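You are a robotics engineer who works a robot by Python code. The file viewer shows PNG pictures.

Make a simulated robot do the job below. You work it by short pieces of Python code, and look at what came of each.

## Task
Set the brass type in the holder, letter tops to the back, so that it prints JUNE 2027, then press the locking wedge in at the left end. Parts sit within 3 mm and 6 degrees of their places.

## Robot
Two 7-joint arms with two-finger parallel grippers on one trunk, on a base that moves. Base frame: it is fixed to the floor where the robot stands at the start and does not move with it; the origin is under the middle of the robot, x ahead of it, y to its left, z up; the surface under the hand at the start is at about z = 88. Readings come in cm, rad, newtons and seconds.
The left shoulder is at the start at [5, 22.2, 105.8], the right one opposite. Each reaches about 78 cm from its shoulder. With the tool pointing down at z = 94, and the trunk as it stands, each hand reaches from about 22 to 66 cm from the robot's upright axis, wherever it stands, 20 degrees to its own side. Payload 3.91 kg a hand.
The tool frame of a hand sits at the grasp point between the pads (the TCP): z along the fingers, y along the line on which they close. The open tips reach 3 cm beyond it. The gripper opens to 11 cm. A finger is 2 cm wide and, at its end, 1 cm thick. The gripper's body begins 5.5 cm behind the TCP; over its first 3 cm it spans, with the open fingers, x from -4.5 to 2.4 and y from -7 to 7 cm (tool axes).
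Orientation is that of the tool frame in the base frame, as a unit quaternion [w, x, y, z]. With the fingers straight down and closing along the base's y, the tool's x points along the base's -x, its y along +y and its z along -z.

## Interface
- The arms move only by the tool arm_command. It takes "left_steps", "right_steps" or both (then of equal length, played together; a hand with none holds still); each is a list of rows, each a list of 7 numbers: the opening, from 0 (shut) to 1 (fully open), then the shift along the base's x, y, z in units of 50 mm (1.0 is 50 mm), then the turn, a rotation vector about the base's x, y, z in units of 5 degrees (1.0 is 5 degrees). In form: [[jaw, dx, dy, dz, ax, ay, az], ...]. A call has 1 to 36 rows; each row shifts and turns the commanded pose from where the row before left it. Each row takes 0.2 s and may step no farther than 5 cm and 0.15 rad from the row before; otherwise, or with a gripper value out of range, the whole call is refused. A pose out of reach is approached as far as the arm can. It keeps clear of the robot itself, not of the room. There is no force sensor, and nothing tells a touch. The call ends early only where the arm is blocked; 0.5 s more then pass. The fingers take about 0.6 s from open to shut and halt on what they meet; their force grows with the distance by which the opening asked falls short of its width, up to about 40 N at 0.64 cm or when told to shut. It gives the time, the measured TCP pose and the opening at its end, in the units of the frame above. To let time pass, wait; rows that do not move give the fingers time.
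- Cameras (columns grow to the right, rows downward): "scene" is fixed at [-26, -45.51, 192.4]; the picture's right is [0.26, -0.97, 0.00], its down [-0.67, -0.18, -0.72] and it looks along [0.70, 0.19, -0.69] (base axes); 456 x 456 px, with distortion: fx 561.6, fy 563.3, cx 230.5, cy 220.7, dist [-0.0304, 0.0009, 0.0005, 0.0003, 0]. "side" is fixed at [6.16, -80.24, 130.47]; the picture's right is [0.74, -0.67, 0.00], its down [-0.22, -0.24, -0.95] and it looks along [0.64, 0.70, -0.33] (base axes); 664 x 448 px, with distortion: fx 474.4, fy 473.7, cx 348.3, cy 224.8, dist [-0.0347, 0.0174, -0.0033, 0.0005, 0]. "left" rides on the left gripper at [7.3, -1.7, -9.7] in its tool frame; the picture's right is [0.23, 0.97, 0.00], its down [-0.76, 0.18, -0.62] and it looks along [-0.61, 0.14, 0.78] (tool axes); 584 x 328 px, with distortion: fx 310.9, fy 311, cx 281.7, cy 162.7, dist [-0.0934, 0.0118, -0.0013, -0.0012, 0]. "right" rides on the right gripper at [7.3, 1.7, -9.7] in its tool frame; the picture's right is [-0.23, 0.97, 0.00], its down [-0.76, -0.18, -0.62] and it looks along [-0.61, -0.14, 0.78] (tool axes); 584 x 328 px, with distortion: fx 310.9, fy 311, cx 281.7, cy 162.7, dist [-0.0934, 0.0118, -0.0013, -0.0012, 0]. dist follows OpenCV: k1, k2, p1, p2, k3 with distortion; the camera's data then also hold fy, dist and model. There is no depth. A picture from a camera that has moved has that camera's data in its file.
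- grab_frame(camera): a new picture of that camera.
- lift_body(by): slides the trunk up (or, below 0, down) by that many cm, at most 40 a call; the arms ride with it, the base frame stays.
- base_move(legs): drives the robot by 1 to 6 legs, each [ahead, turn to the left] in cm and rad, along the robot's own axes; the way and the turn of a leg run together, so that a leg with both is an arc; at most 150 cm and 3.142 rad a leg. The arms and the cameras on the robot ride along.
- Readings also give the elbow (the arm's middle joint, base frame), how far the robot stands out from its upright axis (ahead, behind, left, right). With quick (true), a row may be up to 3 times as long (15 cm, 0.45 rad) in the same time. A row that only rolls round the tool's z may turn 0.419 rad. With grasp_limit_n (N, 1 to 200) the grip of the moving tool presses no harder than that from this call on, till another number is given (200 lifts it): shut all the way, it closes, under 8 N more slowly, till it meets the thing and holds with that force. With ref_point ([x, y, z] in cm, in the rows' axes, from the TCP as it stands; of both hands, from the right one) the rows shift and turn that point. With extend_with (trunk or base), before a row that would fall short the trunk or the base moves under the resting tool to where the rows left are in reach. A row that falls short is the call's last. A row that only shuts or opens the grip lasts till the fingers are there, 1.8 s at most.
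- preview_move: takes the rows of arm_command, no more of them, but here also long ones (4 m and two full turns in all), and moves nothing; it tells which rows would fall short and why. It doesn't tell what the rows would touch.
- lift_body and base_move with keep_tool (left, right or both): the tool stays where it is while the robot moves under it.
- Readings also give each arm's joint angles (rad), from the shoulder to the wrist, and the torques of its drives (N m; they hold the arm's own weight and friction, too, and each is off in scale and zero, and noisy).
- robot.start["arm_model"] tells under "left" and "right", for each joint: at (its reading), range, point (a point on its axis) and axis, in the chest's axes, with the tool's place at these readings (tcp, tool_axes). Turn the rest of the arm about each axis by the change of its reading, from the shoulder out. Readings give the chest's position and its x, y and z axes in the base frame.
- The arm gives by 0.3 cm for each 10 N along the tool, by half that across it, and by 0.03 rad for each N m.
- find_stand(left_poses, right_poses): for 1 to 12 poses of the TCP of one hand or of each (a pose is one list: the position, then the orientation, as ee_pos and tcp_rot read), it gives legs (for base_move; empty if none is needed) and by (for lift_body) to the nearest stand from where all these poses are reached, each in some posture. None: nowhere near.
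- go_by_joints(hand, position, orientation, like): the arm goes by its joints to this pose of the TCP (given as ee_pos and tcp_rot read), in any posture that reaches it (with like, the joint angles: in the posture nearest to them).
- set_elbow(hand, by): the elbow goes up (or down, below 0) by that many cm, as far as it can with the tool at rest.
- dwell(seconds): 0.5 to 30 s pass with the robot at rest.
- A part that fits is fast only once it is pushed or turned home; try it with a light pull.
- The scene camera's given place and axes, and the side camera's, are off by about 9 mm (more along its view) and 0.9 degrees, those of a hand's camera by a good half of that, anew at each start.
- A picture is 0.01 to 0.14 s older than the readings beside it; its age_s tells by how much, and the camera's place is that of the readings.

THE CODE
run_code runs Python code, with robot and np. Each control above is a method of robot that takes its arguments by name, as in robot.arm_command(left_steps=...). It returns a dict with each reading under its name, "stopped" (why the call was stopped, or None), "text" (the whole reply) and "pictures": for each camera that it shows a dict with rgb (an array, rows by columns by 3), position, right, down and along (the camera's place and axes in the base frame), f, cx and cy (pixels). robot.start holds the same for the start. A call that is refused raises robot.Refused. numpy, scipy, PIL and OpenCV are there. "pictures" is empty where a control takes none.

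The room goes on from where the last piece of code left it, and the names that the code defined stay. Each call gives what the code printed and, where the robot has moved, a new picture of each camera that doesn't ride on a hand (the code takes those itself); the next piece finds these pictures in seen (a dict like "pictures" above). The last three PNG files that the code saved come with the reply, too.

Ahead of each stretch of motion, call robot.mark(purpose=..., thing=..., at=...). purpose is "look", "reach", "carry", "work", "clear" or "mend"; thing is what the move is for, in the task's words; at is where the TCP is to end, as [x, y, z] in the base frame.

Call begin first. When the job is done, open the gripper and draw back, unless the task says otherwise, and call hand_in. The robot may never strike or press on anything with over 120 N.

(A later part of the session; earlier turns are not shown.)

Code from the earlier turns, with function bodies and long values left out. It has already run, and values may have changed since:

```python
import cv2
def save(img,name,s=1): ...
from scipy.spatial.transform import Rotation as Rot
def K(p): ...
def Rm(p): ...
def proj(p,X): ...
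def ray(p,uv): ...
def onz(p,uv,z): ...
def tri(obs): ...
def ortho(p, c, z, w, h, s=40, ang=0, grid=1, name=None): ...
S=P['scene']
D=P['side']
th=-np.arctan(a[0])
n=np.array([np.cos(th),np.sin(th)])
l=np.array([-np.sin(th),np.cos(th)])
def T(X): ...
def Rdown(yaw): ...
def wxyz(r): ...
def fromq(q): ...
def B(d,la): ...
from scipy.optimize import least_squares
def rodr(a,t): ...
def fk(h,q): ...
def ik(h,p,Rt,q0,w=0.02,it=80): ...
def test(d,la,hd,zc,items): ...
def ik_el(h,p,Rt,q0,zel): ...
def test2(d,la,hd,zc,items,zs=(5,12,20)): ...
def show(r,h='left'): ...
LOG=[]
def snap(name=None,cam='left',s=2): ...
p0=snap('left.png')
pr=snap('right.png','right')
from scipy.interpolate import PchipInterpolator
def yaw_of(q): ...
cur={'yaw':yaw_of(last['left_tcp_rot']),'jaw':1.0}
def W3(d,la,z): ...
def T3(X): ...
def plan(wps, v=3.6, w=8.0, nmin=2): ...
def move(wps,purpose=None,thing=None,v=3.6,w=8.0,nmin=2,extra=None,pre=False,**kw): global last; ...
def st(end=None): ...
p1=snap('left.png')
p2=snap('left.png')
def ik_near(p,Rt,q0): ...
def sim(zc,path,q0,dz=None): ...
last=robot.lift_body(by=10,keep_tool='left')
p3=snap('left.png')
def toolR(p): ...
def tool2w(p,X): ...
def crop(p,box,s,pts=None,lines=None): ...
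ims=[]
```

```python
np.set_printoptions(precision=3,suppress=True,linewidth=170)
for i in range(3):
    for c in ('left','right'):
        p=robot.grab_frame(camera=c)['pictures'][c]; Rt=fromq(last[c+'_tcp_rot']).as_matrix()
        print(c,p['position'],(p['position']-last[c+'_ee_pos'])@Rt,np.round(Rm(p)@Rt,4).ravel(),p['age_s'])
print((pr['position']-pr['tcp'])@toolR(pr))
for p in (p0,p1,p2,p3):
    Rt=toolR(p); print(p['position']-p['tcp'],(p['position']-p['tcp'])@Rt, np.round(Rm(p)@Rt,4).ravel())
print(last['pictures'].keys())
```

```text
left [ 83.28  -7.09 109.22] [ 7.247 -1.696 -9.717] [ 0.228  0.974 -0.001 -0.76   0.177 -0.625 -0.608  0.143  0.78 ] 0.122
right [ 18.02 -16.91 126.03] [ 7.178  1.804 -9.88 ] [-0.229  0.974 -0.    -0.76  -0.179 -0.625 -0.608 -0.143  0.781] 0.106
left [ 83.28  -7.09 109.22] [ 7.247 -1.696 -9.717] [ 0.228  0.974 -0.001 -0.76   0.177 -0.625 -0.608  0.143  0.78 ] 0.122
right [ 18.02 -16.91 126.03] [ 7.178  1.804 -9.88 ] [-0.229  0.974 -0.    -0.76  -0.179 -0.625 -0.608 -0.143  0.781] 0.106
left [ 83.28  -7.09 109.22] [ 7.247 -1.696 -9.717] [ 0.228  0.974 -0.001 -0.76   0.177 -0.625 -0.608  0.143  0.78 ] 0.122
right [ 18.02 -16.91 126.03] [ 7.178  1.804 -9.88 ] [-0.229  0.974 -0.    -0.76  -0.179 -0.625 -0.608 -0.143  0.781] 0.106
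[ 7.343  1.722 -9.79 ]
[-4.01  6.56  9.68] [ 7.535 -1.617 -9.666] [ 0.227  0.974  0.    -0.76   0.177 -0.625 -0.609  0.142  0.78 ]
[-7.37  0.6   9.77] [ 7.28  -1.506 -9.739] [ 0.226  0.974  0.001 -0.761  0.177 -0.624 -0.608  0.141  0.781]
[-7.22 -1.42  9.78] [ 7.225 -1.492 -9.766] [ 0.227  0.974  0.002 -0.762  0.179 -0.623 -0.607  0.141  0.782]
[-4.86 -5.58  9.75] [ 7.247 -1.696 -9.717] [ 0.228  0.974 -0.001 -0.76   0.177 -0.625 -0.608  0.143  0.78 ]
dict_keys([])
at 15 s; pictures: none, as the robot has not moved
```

```python
from scipy import ndimage as ndi
CAL={'t':np.zeros(3),'r':np.zeros(3)}
t_nom=np.array([7.3,-1.7,-9.7]); 
M_nom=np.array([[0.2272,0.9739,0],[-0.7606,0.1775,-0.6245],[-0.6082,0.1419,0.781]]); u_,_,vt_=np.linalg.svd(M_nom); M_nom=u_@vt_
def pose_of(p,a=0.5):
    # tool pose: mean of the hand reading and the one that the camera's place implies
    R1=toolR(p); R2=Rm(p).T@M_nom
    Rt=Rot.from_matrix(np.array([R1,R2])).mean().as_matrix()
    return (1-a)*p['tcp']+a*(p['position']-Rt@t_nom),Rt
def cam(p,cal=None,dp=None,a=0.5):
    cal=cal or CAL
    x,Rt=pose_of(p,a) if a!=0.5 else p.setdefault('_pose',pose_of(p))
    if dp is None: dp=p.get('dp',np.zeros(6))
    x=x+dp[:3]; Rt=Rot.from_rotvec(dp[3:]).as_matrix()@Rt
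    M=M_nom@Rot.from_rotvec(cal['r']).as_matrix().T@Rt.T
    q=dict(p); q.update(position=x+Rt@(t_nom+cal['t']),right=M[0],down=M[1],along=M[2],x=x,Rt=Rt); return q
def toolcam(cal=None):
    cal=cal or CAL; M=M_nom@Rot.from_rotvec(cal['r']).as_matrix().T
    q={k:p0[k] for k in('f','fy','cx','cy','dist')}; q.update(position=t_nom+cal['t'],right=M[0],down=M[1],along=M[2]); return q
def orthoT(c,d,la,z,w,h,s):
    u,v=np.meshgrid((np.arange(int(w*s))-int(w*s)/2)/s,(int(h*s)/2-np.arange(int(h*s)))/s)
    XY=(d+v)[...,None]*n+(la-u)[...,None]*l; X=np.dstack([XY,np.full(u.shape,z)])
    uv=proj(c,X).astype(np.float32)
    return cv2.remap(c['rgb'],uv[...,0],uv[...,1],cv2.INTER_CUBIC),X,uv
def glyph(c,d,la,z=90.6,ret=False):
    im,X,uv=orthoT(c,d,la,z,6,6,30); g=im[...,1].astype(float); yel=(im[...,0].astype(int)-im[...,2]>45)
    top=np.percentile(g[yel],99) if yel.sum()>50 else 255
    m=(g>0.5*(top+55))&yel
    lab,k=ndi.label(m); best=None
    for i in range(1,k+1):
        mm=lab==i
        if mm.sum()<250 or mm.sum()>3000 or mm[0].any() or mm[-1].any() or mm[:,0].any() or mm[:,-1].any(): continue
        cc=X[mm].mean(0); dd=np.linalg.norm(cc[:2]-B(d,la))
        if dd<1.6 and (best is None or dd<best[0]): best=(dd,cc,mm)
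    if best is None: return None
    return (best[1],X[best[2]]) if ret else best[1]
G={'U':(77.1,61.2),'J':(76.6,56.6),'2a':(69.3,59.2),'2b':(80.8,52.8),'0':(75.1,50.2),'N':(81.8,44.5),'E':(74.7,39.8),'Y':(82.3,39),'L':(82.8,33.8),'6':(83.8,29),'7':(78.2,28.3)}
vis={0:['E','Y','L'],2:['E','N','Y','L','6','0','J'],3:['7','6','E','N','0','2b','J','2a'],4:['0','J','U','2a']}
OBS=[]
def addglyphs(i,ks):
    c=cam(LOG[i])
    for k in ks:
        g=glyph(c,*G[k],z=ZG)
        if g is not None: OBS.append((i,'g'+k,proj(c,g))); print(i,k,T3(g))
        else: print(i,k,None)
ZG=90.6
for i,ks in vis.items(): addglyphs(i,ks)
def spots(c,z=88):
    im,X,uv=orthoT(c,62,35,z,76,64,12); f=im.astype(float); g=f[...,0]
    wood=(f[...,0]-f[...,2]>35)&(f[...,0]>70)&(uv[...,0]>2)&(uv[...,0]<581)&(uv[...,1]>2)&(uv[...,1]<325)
    ok=ndi.binary_erosion(wood,iterations=12)
    bg=cv2.medianBlur(im[...,0],25).astype(float); dk=ndi.gaussian_filter((bg-g)/(bg+1),1.5)
    lab,k=ndi.label((dk>0.045)); out=[]
    for i in range(1,k+1):
        mm=lab==i
        if mm.sum()<12 or mm.sum()>400 or not ok[mm].all() or dk[mm].max()<0.07: continue
        w=np.clip(dk[mm]-0.4*dk[mm].max(),0,None); out.append((X[mm]*w[:,None]).sum(0)/w.sum())
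    return out
SP={}
def addspots(i,z=88,tol=1.2):
    c=cam(LOG[i]); ks=[]
    for s_ in spots(c,z):
        k=min(SP,key=lambda k:np.linalg.norm(SP[k]-s_)) if SP else None
        if k is None or np.linalg.norm(SP[k]-s_)>tol: k='s%d'%len(SP); SP[k]=s_
        OBS.append((i,k,proj(c,s_))); ks.append((k,np.round(T3(s_)[:2],1).tolist()))
    print(i,ks)
for i in vis: addspots(i)
```

```text
0 E [74.733 40.127 90.6  ]
0 Y [82.487 39.522 90.6  ]
0 L [82.761 34.211 90.6  ]
2 E [74.483 39.543 90.6  ]
2 N [81.74  44.585 90.6  ]
2 Y [82.308 38.973 90.6  ]
2 L [82.689 33.595 90.6  ]
2 6 [83.891 28.873 90.6  ]
2 0 [75.15  50.421 90.6  ]
2 J [76.708 56.842 90.6  ]
3 7 [78.52  27.743 90.6  ]
3 6 [84.101 28.609 90.6  ]
3 E [74.576 39.311 90.6  ]
3 N [81.868 44.411 90.6  ]
3 0 [75.213 50.251 90.6  ]
3 2b [80.8   52.821 90.6  ]
3 J [76.776 56.724 90.6  ]
3 2a [69.327 59.358 90.6  ]
4 0 [75.025 49.733 90.6  ]
4 J [76.594 56.221 90.6  ]
4 U [76.963 60.506 90.6  ]
4 2a [69.168 58.888 90.6  ]
0 [('s0', [83.4, 11.5]), ('s1', [68.2, 27.9]), ('s2', [65.4, 17.9]), ('s3', [62.8, 41.2]), ('s4', [62.7, 4.5]), ('s5', [59.2, 30.4]), ('s6', [57.4, 10.4]), ('s7', [53.9, 25.5]), ('s8', [53.6, -1.3]), ('s9', [51.8, 15.4]), ('s10', [51.6, 3.3])]
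2 [('s1', [68.0, 27.3]), ('s11', [64.5, 46.6]), ('s12', [62.7, 46.3]), ('s3', [62.5, 40.7]), ('s13', [57.6, 62.8]), ('s14', [51.1, 64.1]), ('s15', [48.9, 49.8])]
3 [('s11', [64.5, 46.4]), ('s12', [62.8, 46.0]), ('s3', [62.6, 40.4]), ('s13', [57.5, 62.5]), ('s14', [51.1, 63.8]), ('s16', [45.1, 56.6])]
4 [('s17', [64.9, 64.3]), ('s14', [51.0, 63.5])]
at 15 s; pictures: none, as the robot has not moved
```

```python
TIPS=[(11.01,1,-1,(156.8,74.3)),(11.01,-1,-1,(157.3,114.0)),(11.01,1,1,(407.8,126.2)),(11.01,-1,1,(389.5,158.6)),
      (9.32,1,-1,(176.2,77.5)),(9.32,1,1,(392.2,123.0)),(9.32,-1,1,(375.5,155.7))]
def ba(sig_p=0.07,sig_r=0.0015,a=0.5,verbose=True,tipw=0.7):
    from collections import Counter
    cnt=Counter(o[1] for o in OBS); obs=[o for o in OBS if cnt[o[1]]>=2]
    names=sorted({o[1] for o in obs}); pics=sorted({o[0] for o in obs})
    groups=sorted({k[0] for k in names if k[0] in 'gs'})
    X0=np.array([np.mean([onz(cam(LOG[i]),uv,{'g':ZG,'s':88}.get(k[0],90))[0] for i,kk,uv in obs if kk==k],0) for k in names])
    base={i:pose_of(LOG[i],a) for i in pics}
    by={i:([names.index(o[1]) for o in obs if o[0]==i],np.array([o[2] for o in obs if o[0]==i])) for i in pics}
    def un(v): return {'t':v[:3],'r':v[3:6]},v[6:8],v[8:10],v[10:10+6*len(pics)].reshape(-1,6),v[10+6*len(pics):].reshape(-1,3)
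    def f(v,det=False):
        cal,(g,hw),(zg,zs),dp,X=un(v); res=[]; out={}
        tc=toolcam(cal)
        for j,i in enumerate(pics):
            x,Rt=base[i]; x=x+dp[j,:3]; Rt=Rot.from_rotvec(dp[j,3:]).as_matrix()@Rt
            e=proj(tc,(X[by[i][0]]-x)@Rt)-by[i][1]; res.append(e.ravel()/0.35); out[i]=e
        e=proj(tc,np.array([[sx*hw,sy*(w+g)/2,3] for w,sx,sy,_ in TIPS]))-np.array([t[3] for t in TIPS]); res.append(e.ravel()/tipw); out['tips']=e
        res+= [dp[:,:3].ravel()/sig_p,dp[:,3:].ravel()/sig_r,cal['t']/0.5,cal['r']/0.01,[g/0.15,(hw-1)/0.05]]
        res.append([(X[j,2]-{'g':zg,'s':zs}[k[0]])/0.02 for j,k in enumerate(names) if k[0] in 'gs'])
        return out if det else np.concatenate(res)
    v0=np.r_[CAL['t'],CAL['r'],0,1,ZG,88,np.zeros(6*len(pics)),X0.ravel()]
    s=least_squares(f,v0,loss='soft_l1',f_scale=2,x_scale='jac')
    cal,(g,hw),(zg,zs),dp,X=un(s.x); C=np.linalg.inv(s.jac.T@s.jac); sd=np.sqrt(np.diag(C))
    if verbose:
        print('cost',s.cost,'t',cal['t'],sd[:3],'r',np.degrees(cal['r']),np.degrees(sd[3:6]),'g,hw',g,hw,'zg,zs',zg,zs,sd[8:10])
        o=f(s.x,True)
        for j,i in enumerate(pics): print(i,'rms %.2f'%np.sqrt((o[i]**2).mean()),len(o[i]),dp[j,:3],np.degrees(dp[j,3:]))
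        print('tips',o['tips'].ravel())
    return cal,zg,zs,dict(zip(pics,dp)),dict(zip(names,X)),s.cost
for a in (0,1): print(a,ba(a=a,verbose=False)[-1])
res=ba()
for k,v in res[4].items(): print(k,T3(v))
```

```text
0 9.224190931172604
1 10.262648464859089
cost 9.414387476176692 t [-0.338 -0.046  0.694] [0.099 0.038 0.13 ] r [-0.061 -0.081  0.174] [0.115 0.191 0.134] g,hw 0.2302364719672785 0.9683351368216466 zg,zs 90.62116442144055 87.95365832109349 [0.204 0.181]
0 rms 0.11 5 [-0.001  0.006  0.007] [-0.019 -0.015  0.028]
2 rms 0.06 13 [ 0.009 -0.065  0.002] [-0.037 -0.002  0.025]
3 rms 0.08 11 [-0.019  0.025 -0.053] [ 0.042  0.042 -0.121]
4 rms 0.07 4 [0.011 0.029 0.043] [ 0.    -0.01   0.034]
tips [-0.313 -0.364 -0.306  0.198  0.409  0.095  0.8    0.034  0.849  0.422 -0.522 -0.383 -0.757 -0.102]
g0 [75.039 49.874 90.622]
g2a [69.406 58.736 90.62 ]
g6 [83.495 28.888 90.62 ]
gE [74.36  39.287 90.621]
gJ [76.575 56.132 90.623]
gL [82.302 33.481 90.621]
gN [81.446 44.186 90.621]
gY [81.983 38.704 90.62 ]
s1 [68.055 27.372 87.953]
s11 [64.71  46.273 87.953]
s12 [62.987 45.929 87.954]
s13 [57.985 62.082 87.954]
s14 [51.69  63.378 87.952]
s3 [62.75  40.449 87.956]
at 15 s; pictures: none, as the robot has not moved
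```

```python
def apply(res):
    global ZG,ZT
    CAL.update(res[0]); ZG=res[1]; ZT=res[2]
    for i,d in res[3].items(): LOG[i]['dp']=d
    for k,v in res[4].items():
        if k[0]=='g': G[k[1:]]=tuple(T3(v)[:2])
        if k[0]=='s': SP[k]=v
apply(res)
from scipy.spatial import ConvexHull
def boxpts(d,la,phi,b,Lb,z0,z1):
    t=np.array([np.cos(np.radians(phi)),np.sin(np.radians(phi))]); s=np.array([-t[1],t[0]])
    out=[]
    for z in (z0,z1):
        for a_,b_ in ((1,1),(1,-1),(-1,-1),(-1,1)):
            q=np.array([d,la])+a_*t*Lb/2+b_*s*b/2; out.append(W3(q[0],q[1],z))
    return np.array(out)
EDG=[(0,1),(1,2),(2,3),(3,0),(4,5),(5,6),(6,7),(7,4),(0,4),(1,5),(2,6),(3,7)]
def brass(p):
    if '_br' not in p:
        f=p['rgb'].astype(np.float32); p['_br']=f[...,2]   # blue channel: brass is dark in blue
    return p['_br']
def samp(img,uv): return ndi.map_coordinates(img,[uv[...,1],uv[...,0]],order=1,mode='nearest')
def edge_obs(c,V,rng=3.0,chan=None):
    uv=proj(c,V); h=ConvexHull(uv).vertices; cen=uv.mean(0); out=[]
    f=c['rgb'].astype(np.float32); img=f[...,2] if chan is None else chan(f)
    for a_,b_ in zip(h,np.roll(h,-1)):
        e=uv[b_]-uv[a_]; Ln=np.linalg.norm(e)
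        if Ln<5: continue
        nn=np.array([e[1],-e[0]])/Ln
        if nn@(uv[a_]-cen)<0: nn=-nn
        for t in np.linspace(2/Ln,1-2/Ln,max(2,int(Ln/2))):
            m=uv[a_]+t*e; ss=np.arange(-rng,rng+.01,.25)
            pr_=samp(img,m+ss[:,None]*nn); gr=ndi.gaussian_filter1d(pr_,2,order=1)
            k=np.argmax(gr)
            if 0<k<len(ss)-1 and gr[k]>0.9:
                dd=0.5*(gr[k-1]-gr[k+1])/(gr[k-1]-2*gr[k]+gr[k+1]-1e-9)
                out.append((a_,b_,m+(ss[k]+dd*.25)*nn))
    return out
def edge_res(c,V,eo):
    uv=proj(c,V); a_=uv[[o[0] for o in eo]]; b_=uv[[o[1] for o in eo]]; m=np.array([o[2] for o in eo])
    e=b_-a_; return (e[:,0]*(m-a_)[:,1]-e[:,1]*(m-a_)[:,0])/np.linalg.norm(e,axis=1)
PC={'J':[76.55,56.2,195,1.35],'U':[76.9,60.3,45,1.9],'2a':[69.4,58.7,-87,1.5],'0':[75.04,49.87,-67,1.5],'2b':[80.5,52.4,-32,1.5],'N':[81.45,44.2,-12,1.9],'E':[74.4,39.3,150,1.7],'7':[78.1,28.2,70,1.5]}
views={'J':[2,3,4],'U':[4],'2a':[3,4],'0':[2,3,4],'2b':[3],'N':[2,3],'E':[0,2,3],'7':[3]}
SH=[2.54,88.25,90.45]
def fitall(keys,shared=True,rngs=(4,3,2,2)):
    global SH
    for rng in rngs:
        eo={(k,i):edge_obs(cam(LOG[i]),boxpts(*PC[k],*SH),rng) for k in keys for i in views[k]}
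        cs={i:cam(LOG[i]) for k in keys for i in views[k]}
        def f(v):
            sh=v[:3] if shared else SH
            return np.concatenate([edge_res(cs[i],boxpts(*v[3+4*keys.index(k):7+4*keys.index(k)],*sh),e) for (k,i),e in eo.items() if e]+[(v[:3]-SH)*0.1])
        s=least_squares(f,np.r_[SH,np.ravel([PC[k] for k in keys])],loss='soft_l1',f_scale=0.4)
        if shared: SH=list(s.x[:3])
        for j,k in enumerate(keys): PC[k]=list(s.x[3+4*j:7+4*j])
    print('SH',np.array(SH),'rms',np.sqrt((s.fun**2).mean()))
    for k in keys: print(k,np.array(PC[k]))
def overlay(i,V,s=7,half=28,edges=EDG,gain=1.5):
    c=cam(LOG[i]); uv=proj(c,V); m=uv.mean(0).astype(int); x0=int(np.clip(m[0]-half,0,584-2*half)); y0=int(np.clip(m[1]-half,0,328-2*half))
    q=dict(c); q['rgb']=np.clip(c['rgb']*gain,0,255).astype(np.uint8)
    return crop(q,(x0,y0,x0+2*half,y0+2*half),s,pts=uv)
fitall(list(PC))
ims=[overlay(i,boxpts(*PC[k],*SH),5) for k in PC for i in views[k]][:16]
while len(ims)%4: ims.append(ims[0]*0)
save(np.vstack([np.hstack(ims[i:i+4]) for i in range(0,len(ims),4)]),'c.png')
```

```text
SH [ 2.48  88.359 90.638] rms 0.4940894342777137
J [ 76.454  56.245 192.768   1.22 ]
U [76.995 60.352 49.08   1.937]
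2a [ 69.397  58.681 -86.036   1.533]
0 [ 75.052  49.874 -68.835   1.577]
2b [ 80.513  52.299 -16.352   1.533]
N [ 81.359  43.979 -13.391   1.435]
E [ 74.433  39.431 151.149   1.671]
7 [78.24  28.296 53.579  1.473]
at 15 s; pictures: c.png
```

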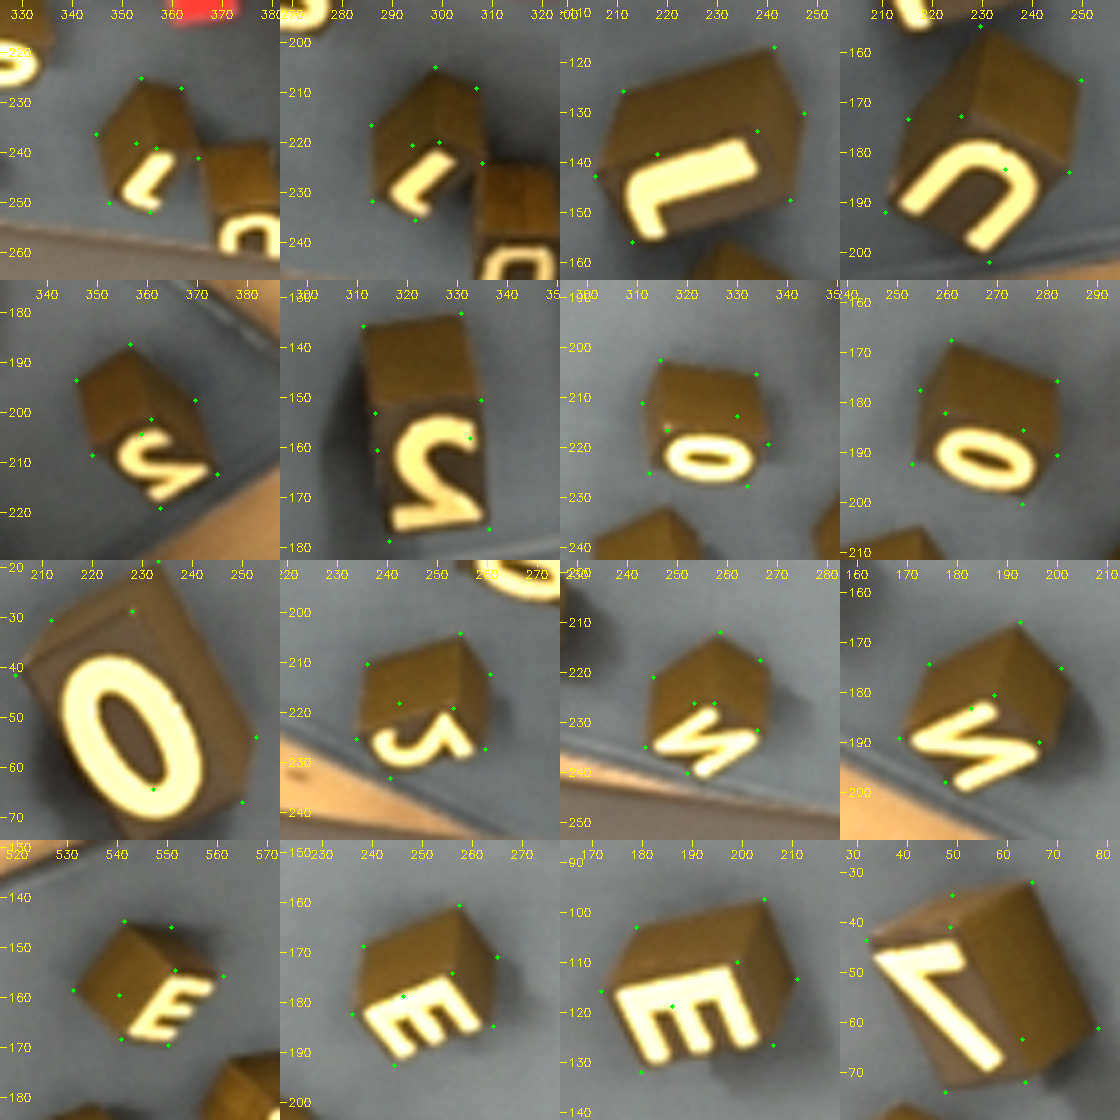

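```python
PC['E'][2]-=180; PC['N'][3]=1.9; PC['N'][1]=44.19; PC['N'][0]=81.45
OTHER={'Y':[82.0,38.7,0,1.7],'L':[82.3,33.6,5,1.45],'6':[83.5,28.9,0,1.55],'sp':[74.2,24.3,-15,1.2],'W':[69.7,51.9,45,1.5]}
def rect(c,ang,la,lb):
    t=np.array([np.cos(np.radians(ang)),np.sin(np.radians(ang))]); s=np.array([-t[1],t[0]])
    return np.array([np.array(c)+a*t*la/2+b*s*lb/2 for a,b in ((1,1),(1,-1),(-1,-1),(-1,1))])
def pdist(A,Bq):
    best=-9
    for Pq,Q in ((A,Bq),(Bq,A)):
        for i in range(4):
            e=Pq[(i+1)%4]-Pq[i]; nn=np.array([e[1],-e[0]])/np.linalg.norm(e)
            if nn@(Pq[i]-Pq.mean(0))<0: nn=-nn
            best=max(best,((Q-Pq[i])@nn).min())
    return best
GONE=set()
def grasp(k,opt=-90,inset=0.15,op=3.6):
    d,la,phi,b=(PC.get(k) or OTHER[k])
    rgt=np.array([np.cos(np.radians(phi-90)),np.sin(np.radians(phi-90))])
    c=np.array([d,la])-rgt*(1+inset-b/2)
    t=np.array([np.cos(np.radians(phi)),np.sin(np.radians(phi))]); cl={}
    for kk,v in {**OTHER,**PC}.items():
        if kk==k or kk in GONE: continue
        cl[kk]=round(min(pdist(rect(c+s_*t*(op/2+.7),phi,1.2,2.0),rect(v[:2],v[2],2.55,v[3])) for s_ in(1,-1)),2)
    print(k,'tcp',c,'yaw',phi+opt,'clear',sorted(cl.items(),key=lambda x:x[1])[:2])
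    return c[0],c[1],phi+opt
for k in PC: grasp(k)
d,la,yw=grasp('J')
move([(d,la,95.2,yw,.33)],'reach','brass type J',v=3)
p=snap('left.png'); i=len(LOG)-1
save(overlay(i,boxpts(*PC['J'],*SH),8,half=55),'c.png')
```

```text
J tcp [76.573 55.719] yaw 102.76773287385492 clear [('2b', np.float64(1.92)), ('U', np.float64(2.07))]
U tcp [76.858 60.47 ] yaw -40.9197407474508 clear [('J', np.float64(0.78)), ('2a', np.float64(3.9))]
2a tcp [69.78  58.707] yaw -176.03582094644474 clear [('W', np.float64(2.28)), ('J', np.float64(4.13))]
0 tcp [75.389 50.004] yaw -158.834735201275 clear [('J', np.float64(2.03)), ('W', np.float64(2.15))]
2b tcp [80.62  52.667] yaw -106.35195268483793 clear [('J', np.float64(1.42)), ('0', np.float64(2.34))]
N tcp [81.496 44.385] yaw -103.39072936249286 clear [('Y', np.float64(3.29)), ('0', np.float64(3.59))]
E tcp [74.584 39.706] yaw -118.85112008372127 clear [('Y', np.float64(2.94)), ('N', np.float64(4.98))]
7 tcp [77.907 28.542] yaw -36.420525394785585 clear [('sp', np.float64(1.49)), ('6', np.float64(1.8))]
J tcp [76.573 55.719] yaw 102.76773287385492 clear [('2b', np.float64(1.92)), ('U', np.float64(2.07))]
t 16.9 stop None T [76.6   55.819 95.29 ] yaw 102.42 zaxis [ 0.21 -0.08] w 3.63 err [0.027 0.101 0.09 ]
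   q [2.232, 1.504, -2.346, 1.098, 1.66, -1.485, 1.96] elbow [ 47.753  58.865 116.33 ] chest [21.69, 9.83, 115.51] tq [6.52, -10.88, 4.23, -0.29, -0.09, 0.06, -0.02]
snap 5 left [94.78 -0.44 95.29]
at 17 s; pictures: scene, side, left.png, c.png
```

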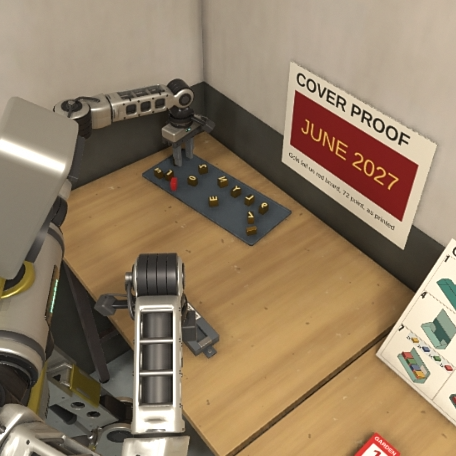

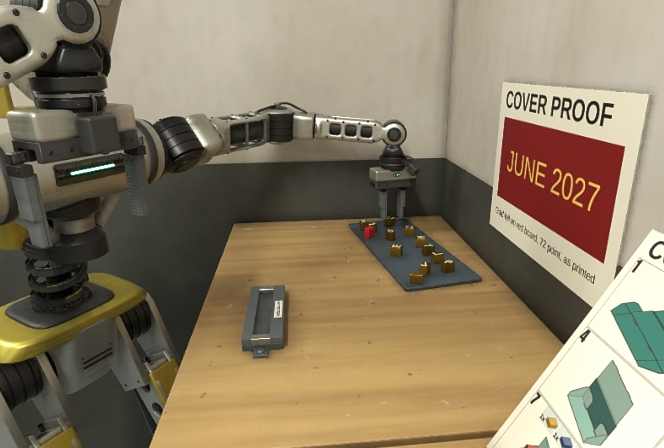

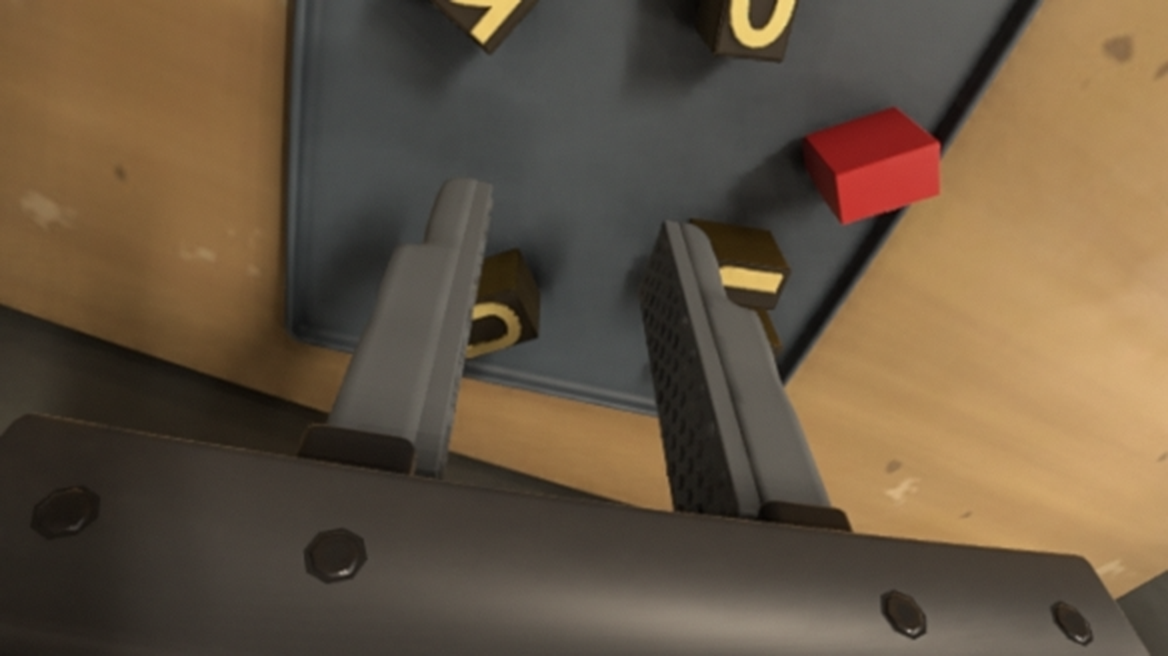

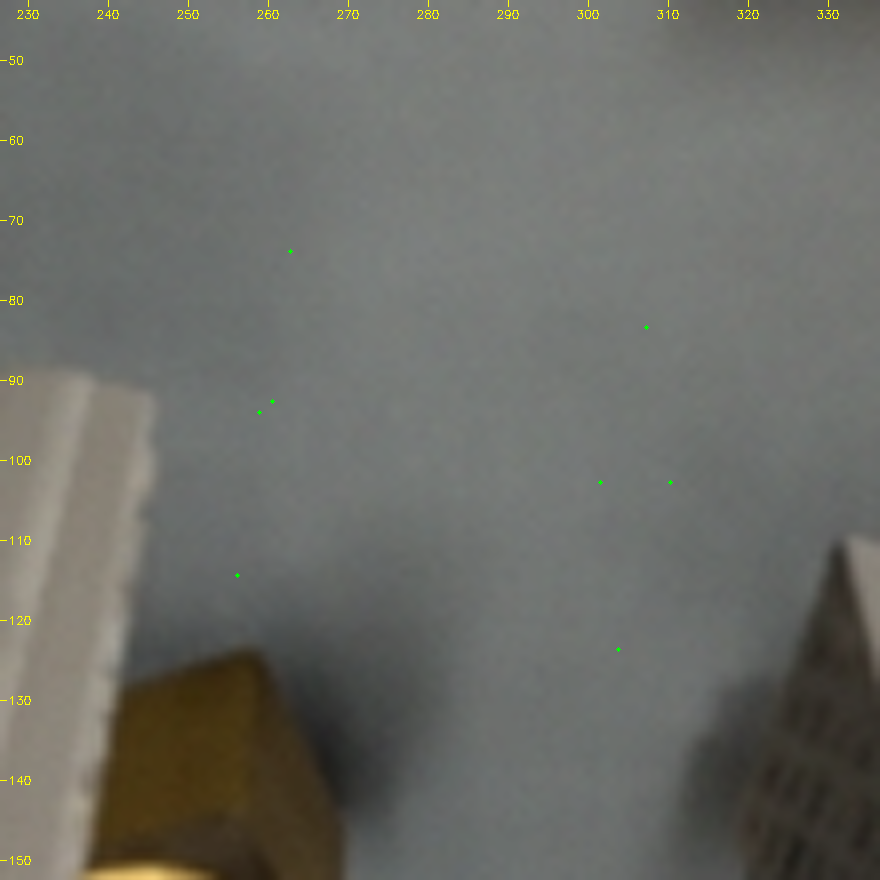

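```python
c=cam(LOG[5])
im=ortho(c,B(74,56),90.6,18,20,50,ang=th,grid=1)
for k,v in PC.items():
    V=T3(boxpts(*v,*SH))[4:]
    cv2.polylines(im,[np.c_[450-(V[:,1]-56)*50,500-(V[:,0]-74)*50].astype(np.int32)],True,(0,255,0),1)
save(im,'o1.png')
save(crop(LOG[5],(325,45,485,200),6),'c.png')
save(np.vstack([np.hstack([crop(S,(135,135,235,215),6),crop(seen['scene'],(135,135,235,215),6)]),np.hstack([crop(D,(340,195,440,265),6),crop(seen['side'],(340,195,440,265),6)])]),'s.png')
print(last['text'])
```

```text
time: 16.9
left_ee_pos: [94.78, -0.44, 95.29]
left_tcp_rot: [0.0, -0.545, 0.838, -0.002]
left_gripper_width: 3.63
left_joint angles: [2.232, 1.504, -2.346, 1.098, 1.66, -1.485, 1.96]
left_joint torques: [6.52, -10.88, 4.23, -0.29, -0.09, 0.06, -0.02]
left_elbow: [73.35, 19.11, 116.33]
right_ee_pos: [18.72, -24.27, 116.16]
right_tcp_rot: [0.0, 0.578, 0.816, 0.0]
right_gripper_width: 11.02
right_joint angles: [1.801, 0.677, -1.089, 2.054, -1.08, 2.014, -1.607]
right_joint torques: [8.83, -0.76, 4.37, -3.1, -0.13, 0.03, -0.01]
right_elbow: [-6.06, -30.29, 122.08]
left joints allow a turn about the tool's z of: [4.887, -1.047]
trunk travel left (down, up): [-40.0, 8.2]
robot x, y, heading: [21.79, 10.22, -1.234]
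stands out: [43.0, 29.3, 71.3, 46.4]
chest position: [21.69, 9.83, 115.51]
chest axes: [[0.3314, -0.9435, -0.0001], [0.9435, 0.3314, 0.0], [0.0, 0.0, 1.0]]
at 17 s; pictures: o1.png, c.png, s.png
```

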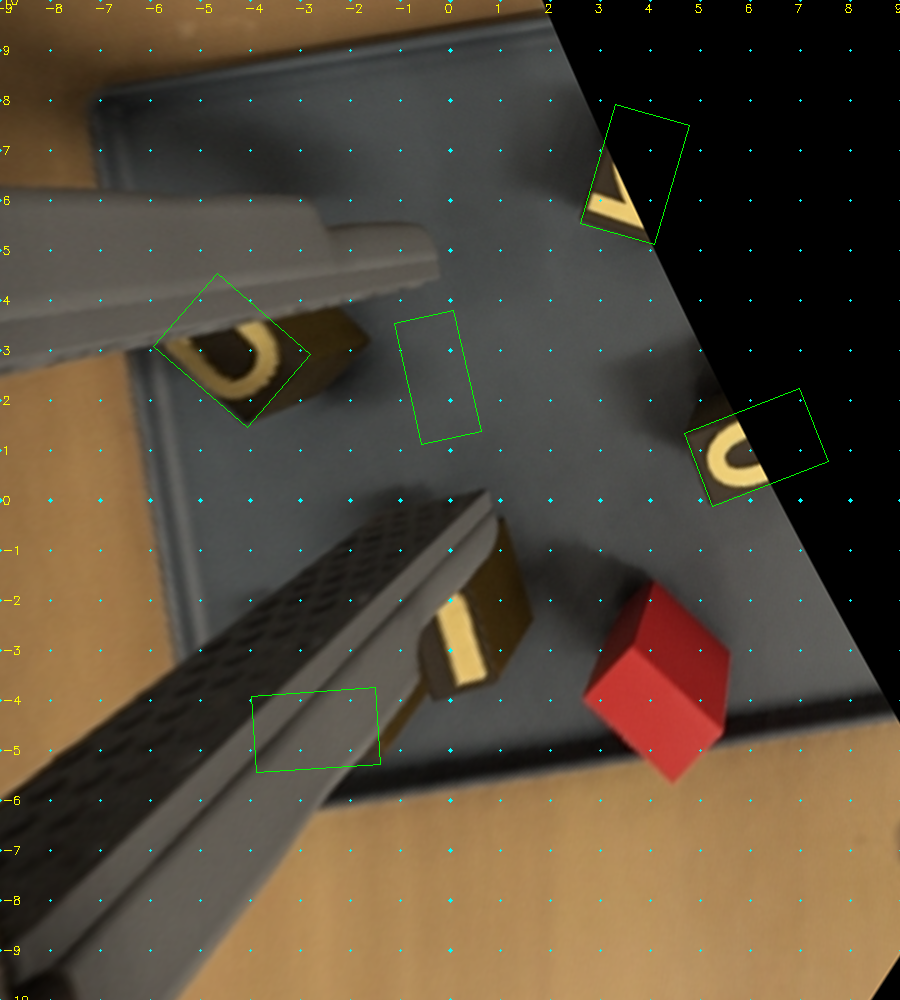

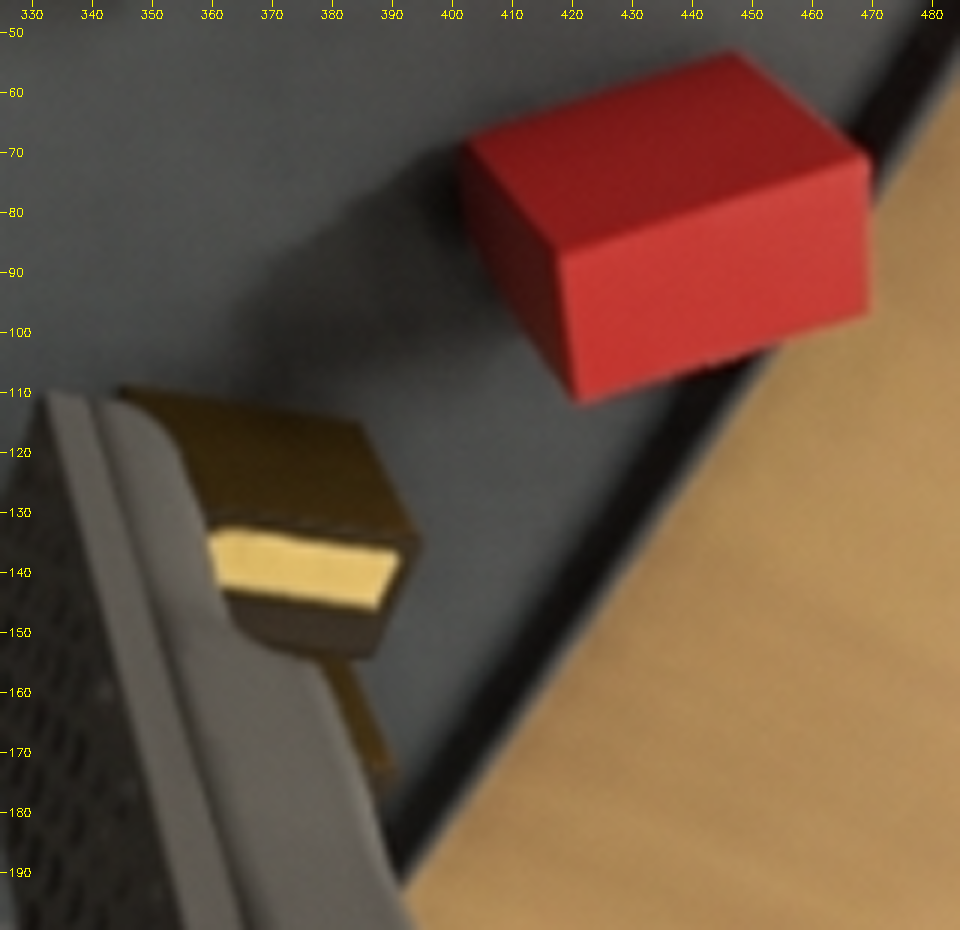

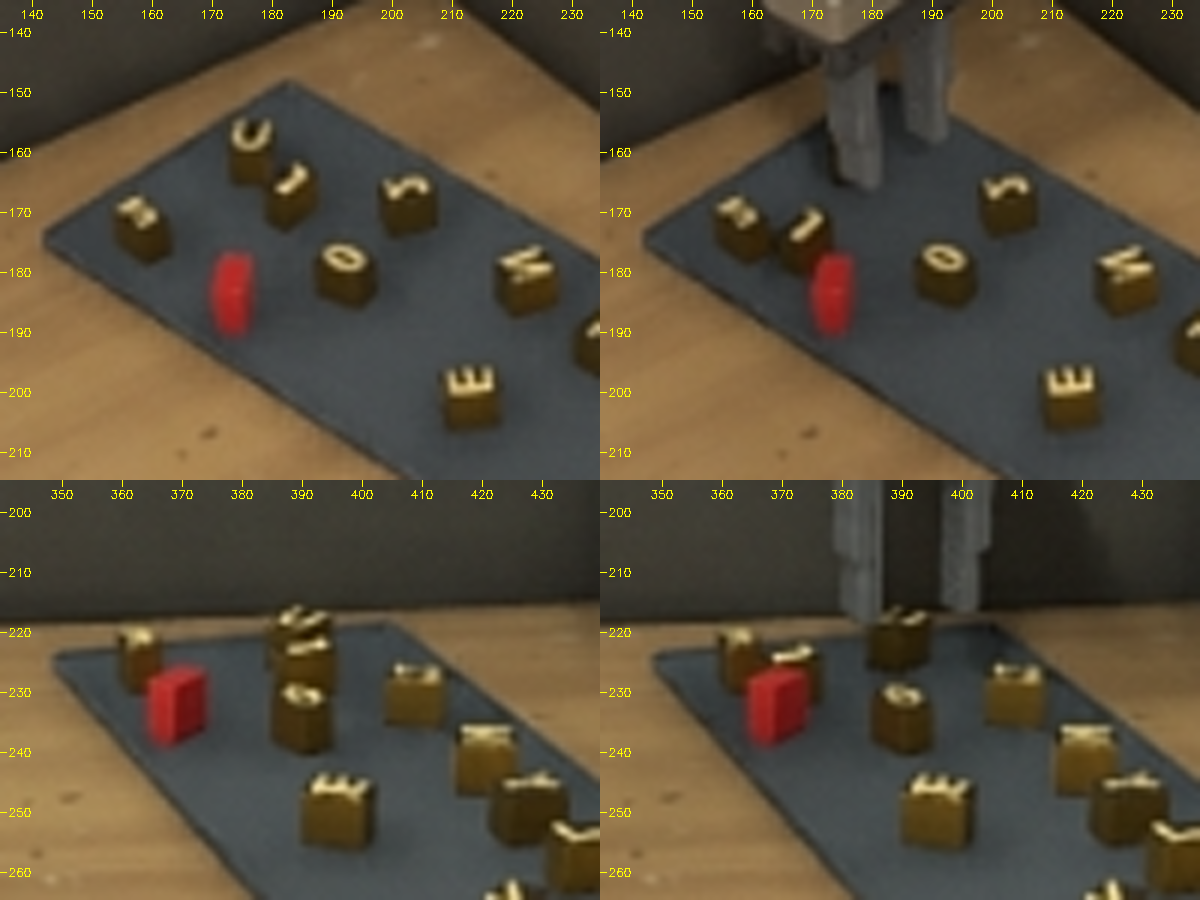

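```python
def wedgepts(d,la,phi,Lw,bt,z1,o1,o2,z0=88.32):
    # top rectangle centred at d,la; bottom edges at o1 (left side) and o2 (right side) from the centre
    t=np.array([np.cos(np.radians(phi)),np.sin(np.radians(phi))]); s=np.array([-t[1],t[0]]); out=[]
    for z,sl,sr in ((z0,o1,o2),(z1,bt/2,-bt/2)):
        for a_,b_ in ((1,sl),(1,sr),(-1,sr),(-1,sl)):
            q=np.array([d,la])+a_*t*Lw/2+b_*s; out.append(W3(q[0],q[1],z))
    return np.array(out)
WP=[69.9,51.9,47,2.3,1.3,91.2,.5,-.5]
redch=lambda f:-(f[...,0]-f[...,1])
for rng in (6,4,3,2,2):
    cs={i:cam(LOG[i]) for i in (2,3,4,5)}
    eo={i:edge_obs(c,wedgepts(*WP),rng,redch) for i,c in cs.items()}
    s=least_squares(lambda v:np.concatenate([edge_res(cs[i],wedgepts(*v),e) for i,e in eo.items()]),WP,loss='soft_l1',f_scale=.4); WP=list(s.x)
print(np.array(WP),np.sqrt((s.fun**2).mean()))
save(np.vstack([np.hstack([overlay(i,wedgepts(*WP),6,half=42,gain=1.1) for i in ii]) for ii in ((2,3),(4,5))]),'c.png')
OTHER['W']=[WP[0],WP[1],WP[2],WP[4]]
c=cam(LOG[5])
print(T3(onz(c,[[395,135],[386,154]],90.6)),T3(onz(c,[[344.5,109],[384.5,115]],88.33)))
```

```text
[70.011 51.87  46.287  2.46   1.438 90.994  0.563 -0.62 ] 0.4519277928418535
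[[70.36  55.086 90.6  ]
 [70.019 56.332 90.6  ]] [[72.66  55.85  88.33 ]
 [70.286 55.142 88.33 ]]
at 17 s; pictures: c.png
```

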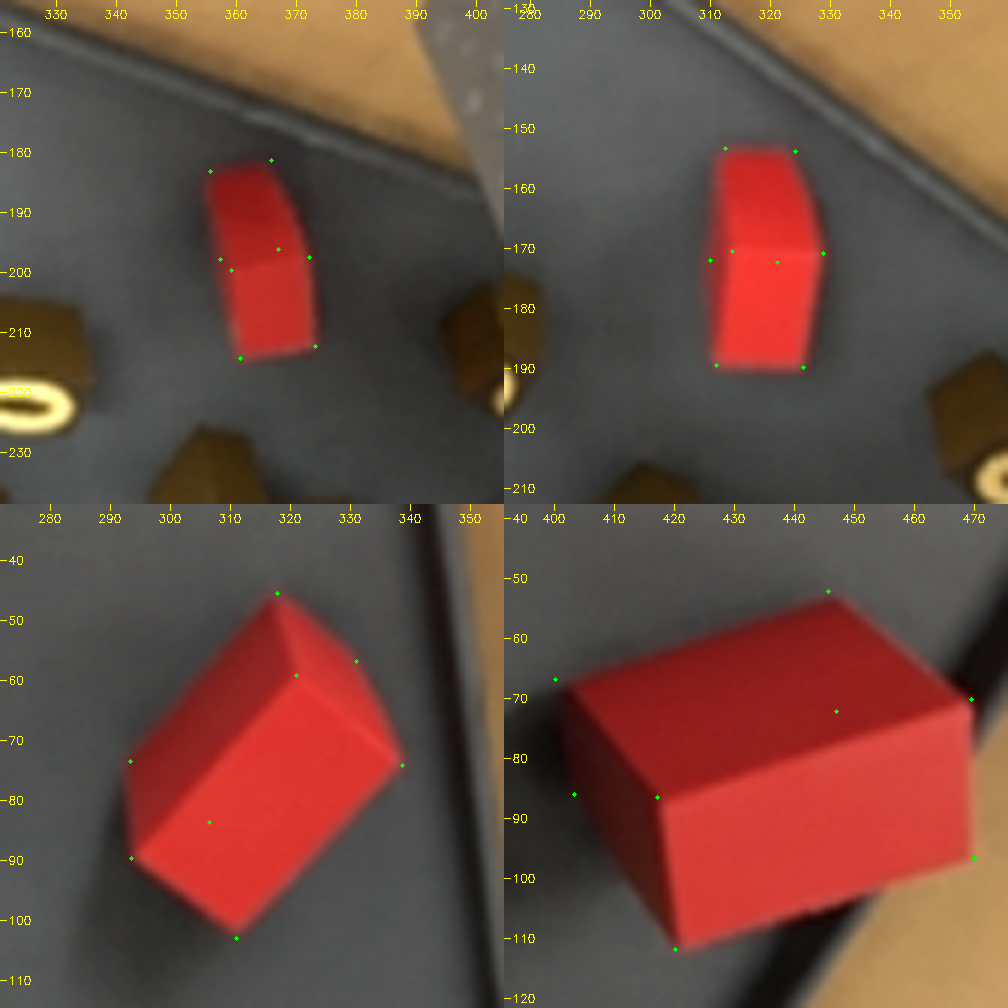

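```python
PC['J']=[71.29,56.09,197,1.26]
d,la,yw=grasp('J',inset=0.1)
move([(d,la,95.0,yw,.33)],'mend','brass type J',v=2.5)
p=snap('left.png'); i=len(LOG)-1
save(overlay(i,boxpts(*PC['J'],*SH),8,half=55),'c.png')
```

```text
J tcp [71.427 55.641] yaw 107 clear [('W', np.float64(0.94)), ('2a', np.float64(1.35))]
t 18.0 stop None T [71.526 55.612 95.01 ] yaw 107.38 zaxis [0.32 0.26] w 3.63 err [ 0.099 -0.029  0.01 ]
   q [2.335, 1.758, -2.244, 1.408, 1.424, -1.627, 2.164] elbow [ 43.263  61.744 112.54 ] chest [21.63, 9.89, 116.24] tq [3.3, -12.31, 4.76, 0.2, 0.13, 0.03, -0.01]
snap 6 left [90.57  2.4  95.01]
at 18 s; pictures: scene, side, left.png, c.png
```

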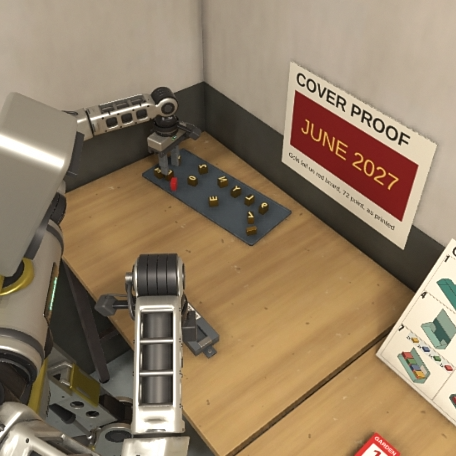

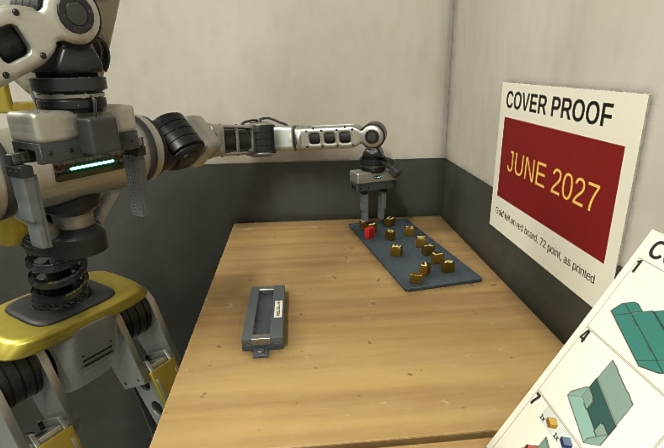

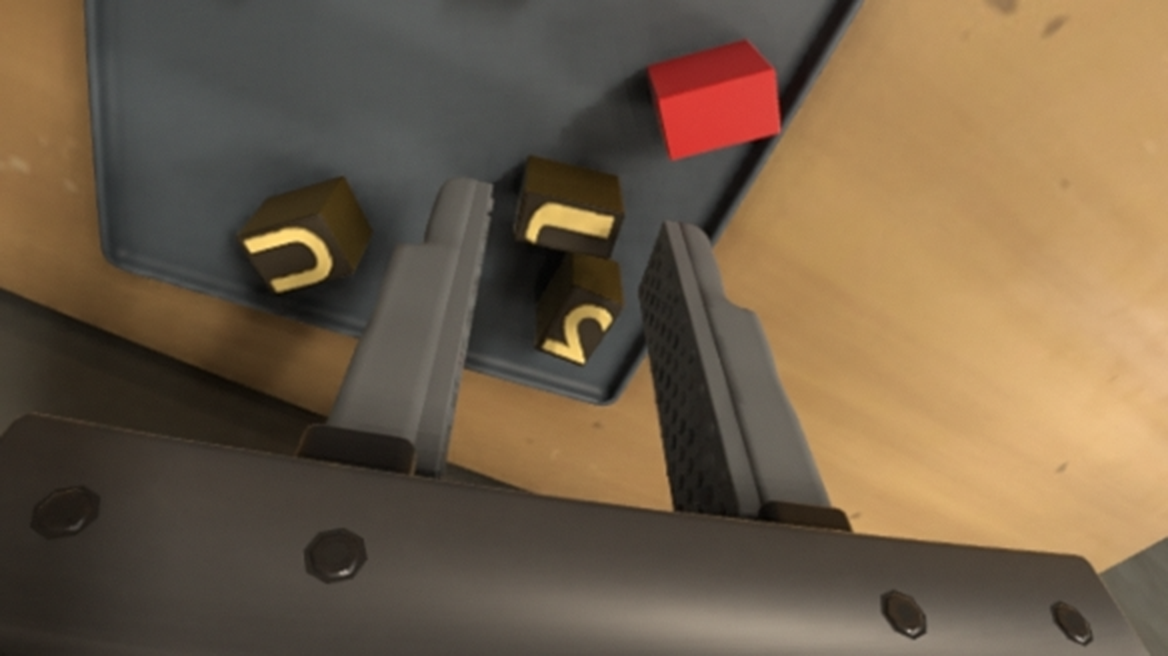

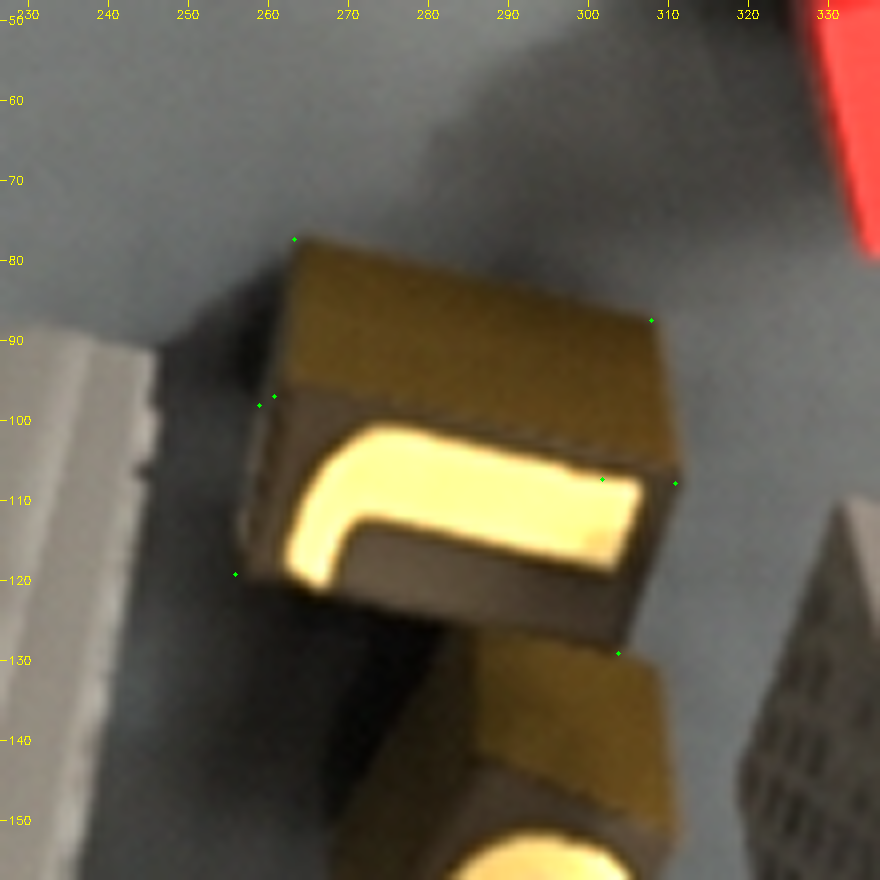

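```python
SH=[2.5,88.33,90.5]; PC['J']=[71.29,56.12,197,1.33]
def here():
    if LOG and LOG[-1]['cam']=='left' and np.allclose(LOG[-1]['tcp'],last['left_ee_pos']):
        x,Rt=pose_of(LOG[-1])
    else: x,Rt=np.array(last['left_ee_pos']),fromq(last['left_tcp_rot']).as_matrix()
    return T3(x),np.degrees(np.arctan2(-Rt[1,0],-Rt[0,0])-th),Rt
def plan(wps,v=3.6,w=8.0,nmin=2):
    p,y0,R0=here(); y0+=360*np.round((cur['yaw']-y0)/360)
    pts=[np.r_[p,y0,cur['jaw']]]
    for q in wps: pts.append(np.r_[q[:4],pts[-1][4] if q[4] is None else q[4]])
    pts=np.array(pts,float)
    seg=np.maximum(np.maximum(np.linalg.norm(np.diff(pts[:,:3],axis=0),axis=1)/v,np.abs(np.diff(pts[:,3]))/w),1.0)
    for j,q in enumerate(wps):
        if len(q)>5: seg[j]=max(seg[j],q[5])
    s=np.r_[0,np.cumsum(seg)]; f=PchipInterpolator(s,pts,axis=0)
    N=max(nmin,int(np.ceil(s[-1]))+1)
    while True:
        wt=np.ones(N)
        if N>=4: wt[0]=.6; wt[-1]=.5
        ss=np.r_[0,np.cumsum(wt)]/wt.sum()*s[-1]; Q=f(ss); dQ=np.diff(Q,axis=0)
        if np.linalg.norm(dQ[:,:3],axis=1).max()<min(4.8,v*1.35) and np.abs(dQ[:,3]).max()<8.5: break
        N+=1
    tilt=np.degrees(Rot.from_matrix(Rdown(th+np.radians(y0)).as_matrix()@R0.T).as_rotvec())[:2]*(TILTFIX if N>=4 else 0)
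    rows=[]
    for i in range(N):
        d=B(dQ[i,0],dQ[i,1]); tl=tilt/5 if i==0 else (0,0)
        rows.append([float(np.clip(Q[i+1,4],0,1)),float(d[0]/5),float(d[1]/5),float(dQ[i,2]/5),float(tl[0]),float(tl[1]),float(dQ[i,3]/5)])
    return rows,pts[-1],tilt
TILTFIX=0.0
def st(end=None):
    r=last; p=T3(r['left_ee_pos']); Rr=fromq(r['left_tcp_rot']).as_matrix()
    print('t',r['time'],'stop',r['stopped'],'T',p,'yaw %.2f'%yaw_of(r['left_tcp_rot']),'zaxis',np.round(np.degrees(T3(Rr[:,2])[:2]),2),'w',r['left_gripper_width'],'' if end is None else 'err %s'%(p-end[:3]))
    print('   q',r['left_joint angles'],'elbow',T3(r['left_elbow']),'chest',r['chest position'],'tq',r['left_joint torques'])
    for ln in r['text'].split('\n'):
        if any(w in ln for w in('reach','short','block','stop')): print('  !!',ln)
ZGRASP=92.6
d,la,yw=grasp('J',inset=0.12)
move([(d,la,ZGRASP,yw,.33)],'reach','brass type J',v=1.2,extra=[[0,0,0,0,0,0,0]],grasp_limit_n=20)
p=snap('left.png'); i=len(LOG)-1
save(overlay(i,boxpts(*PC['J'],*SH),8,half=55),'c.png')
```

```text
J tcp [71.423 55.685] yaw 107 clear [('W', np.float64(0.98)), ('2a', np.float64(1.31))]
t 20.0 stop None T [71.377 55.663 92.64 ] yaw 106.97 zaxis [0.07 0.22] w 2.47 err [-0.046 -0.022  0.04 ]
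   q [2.276, 1.752, -2.292, 1.396, 1.456, -1.525, 2.155] elbow [ 43.444  62.088 112.98 ] chest [21.57, 9.92, 116.5] tq [4.05, -11.96, 4.63, 0.14, 0.05, 0.08, -0.04]
snap 7 left [90.48  2.53 92.64]
at 20 s; pictures: scene, side, left.png, c.png
```

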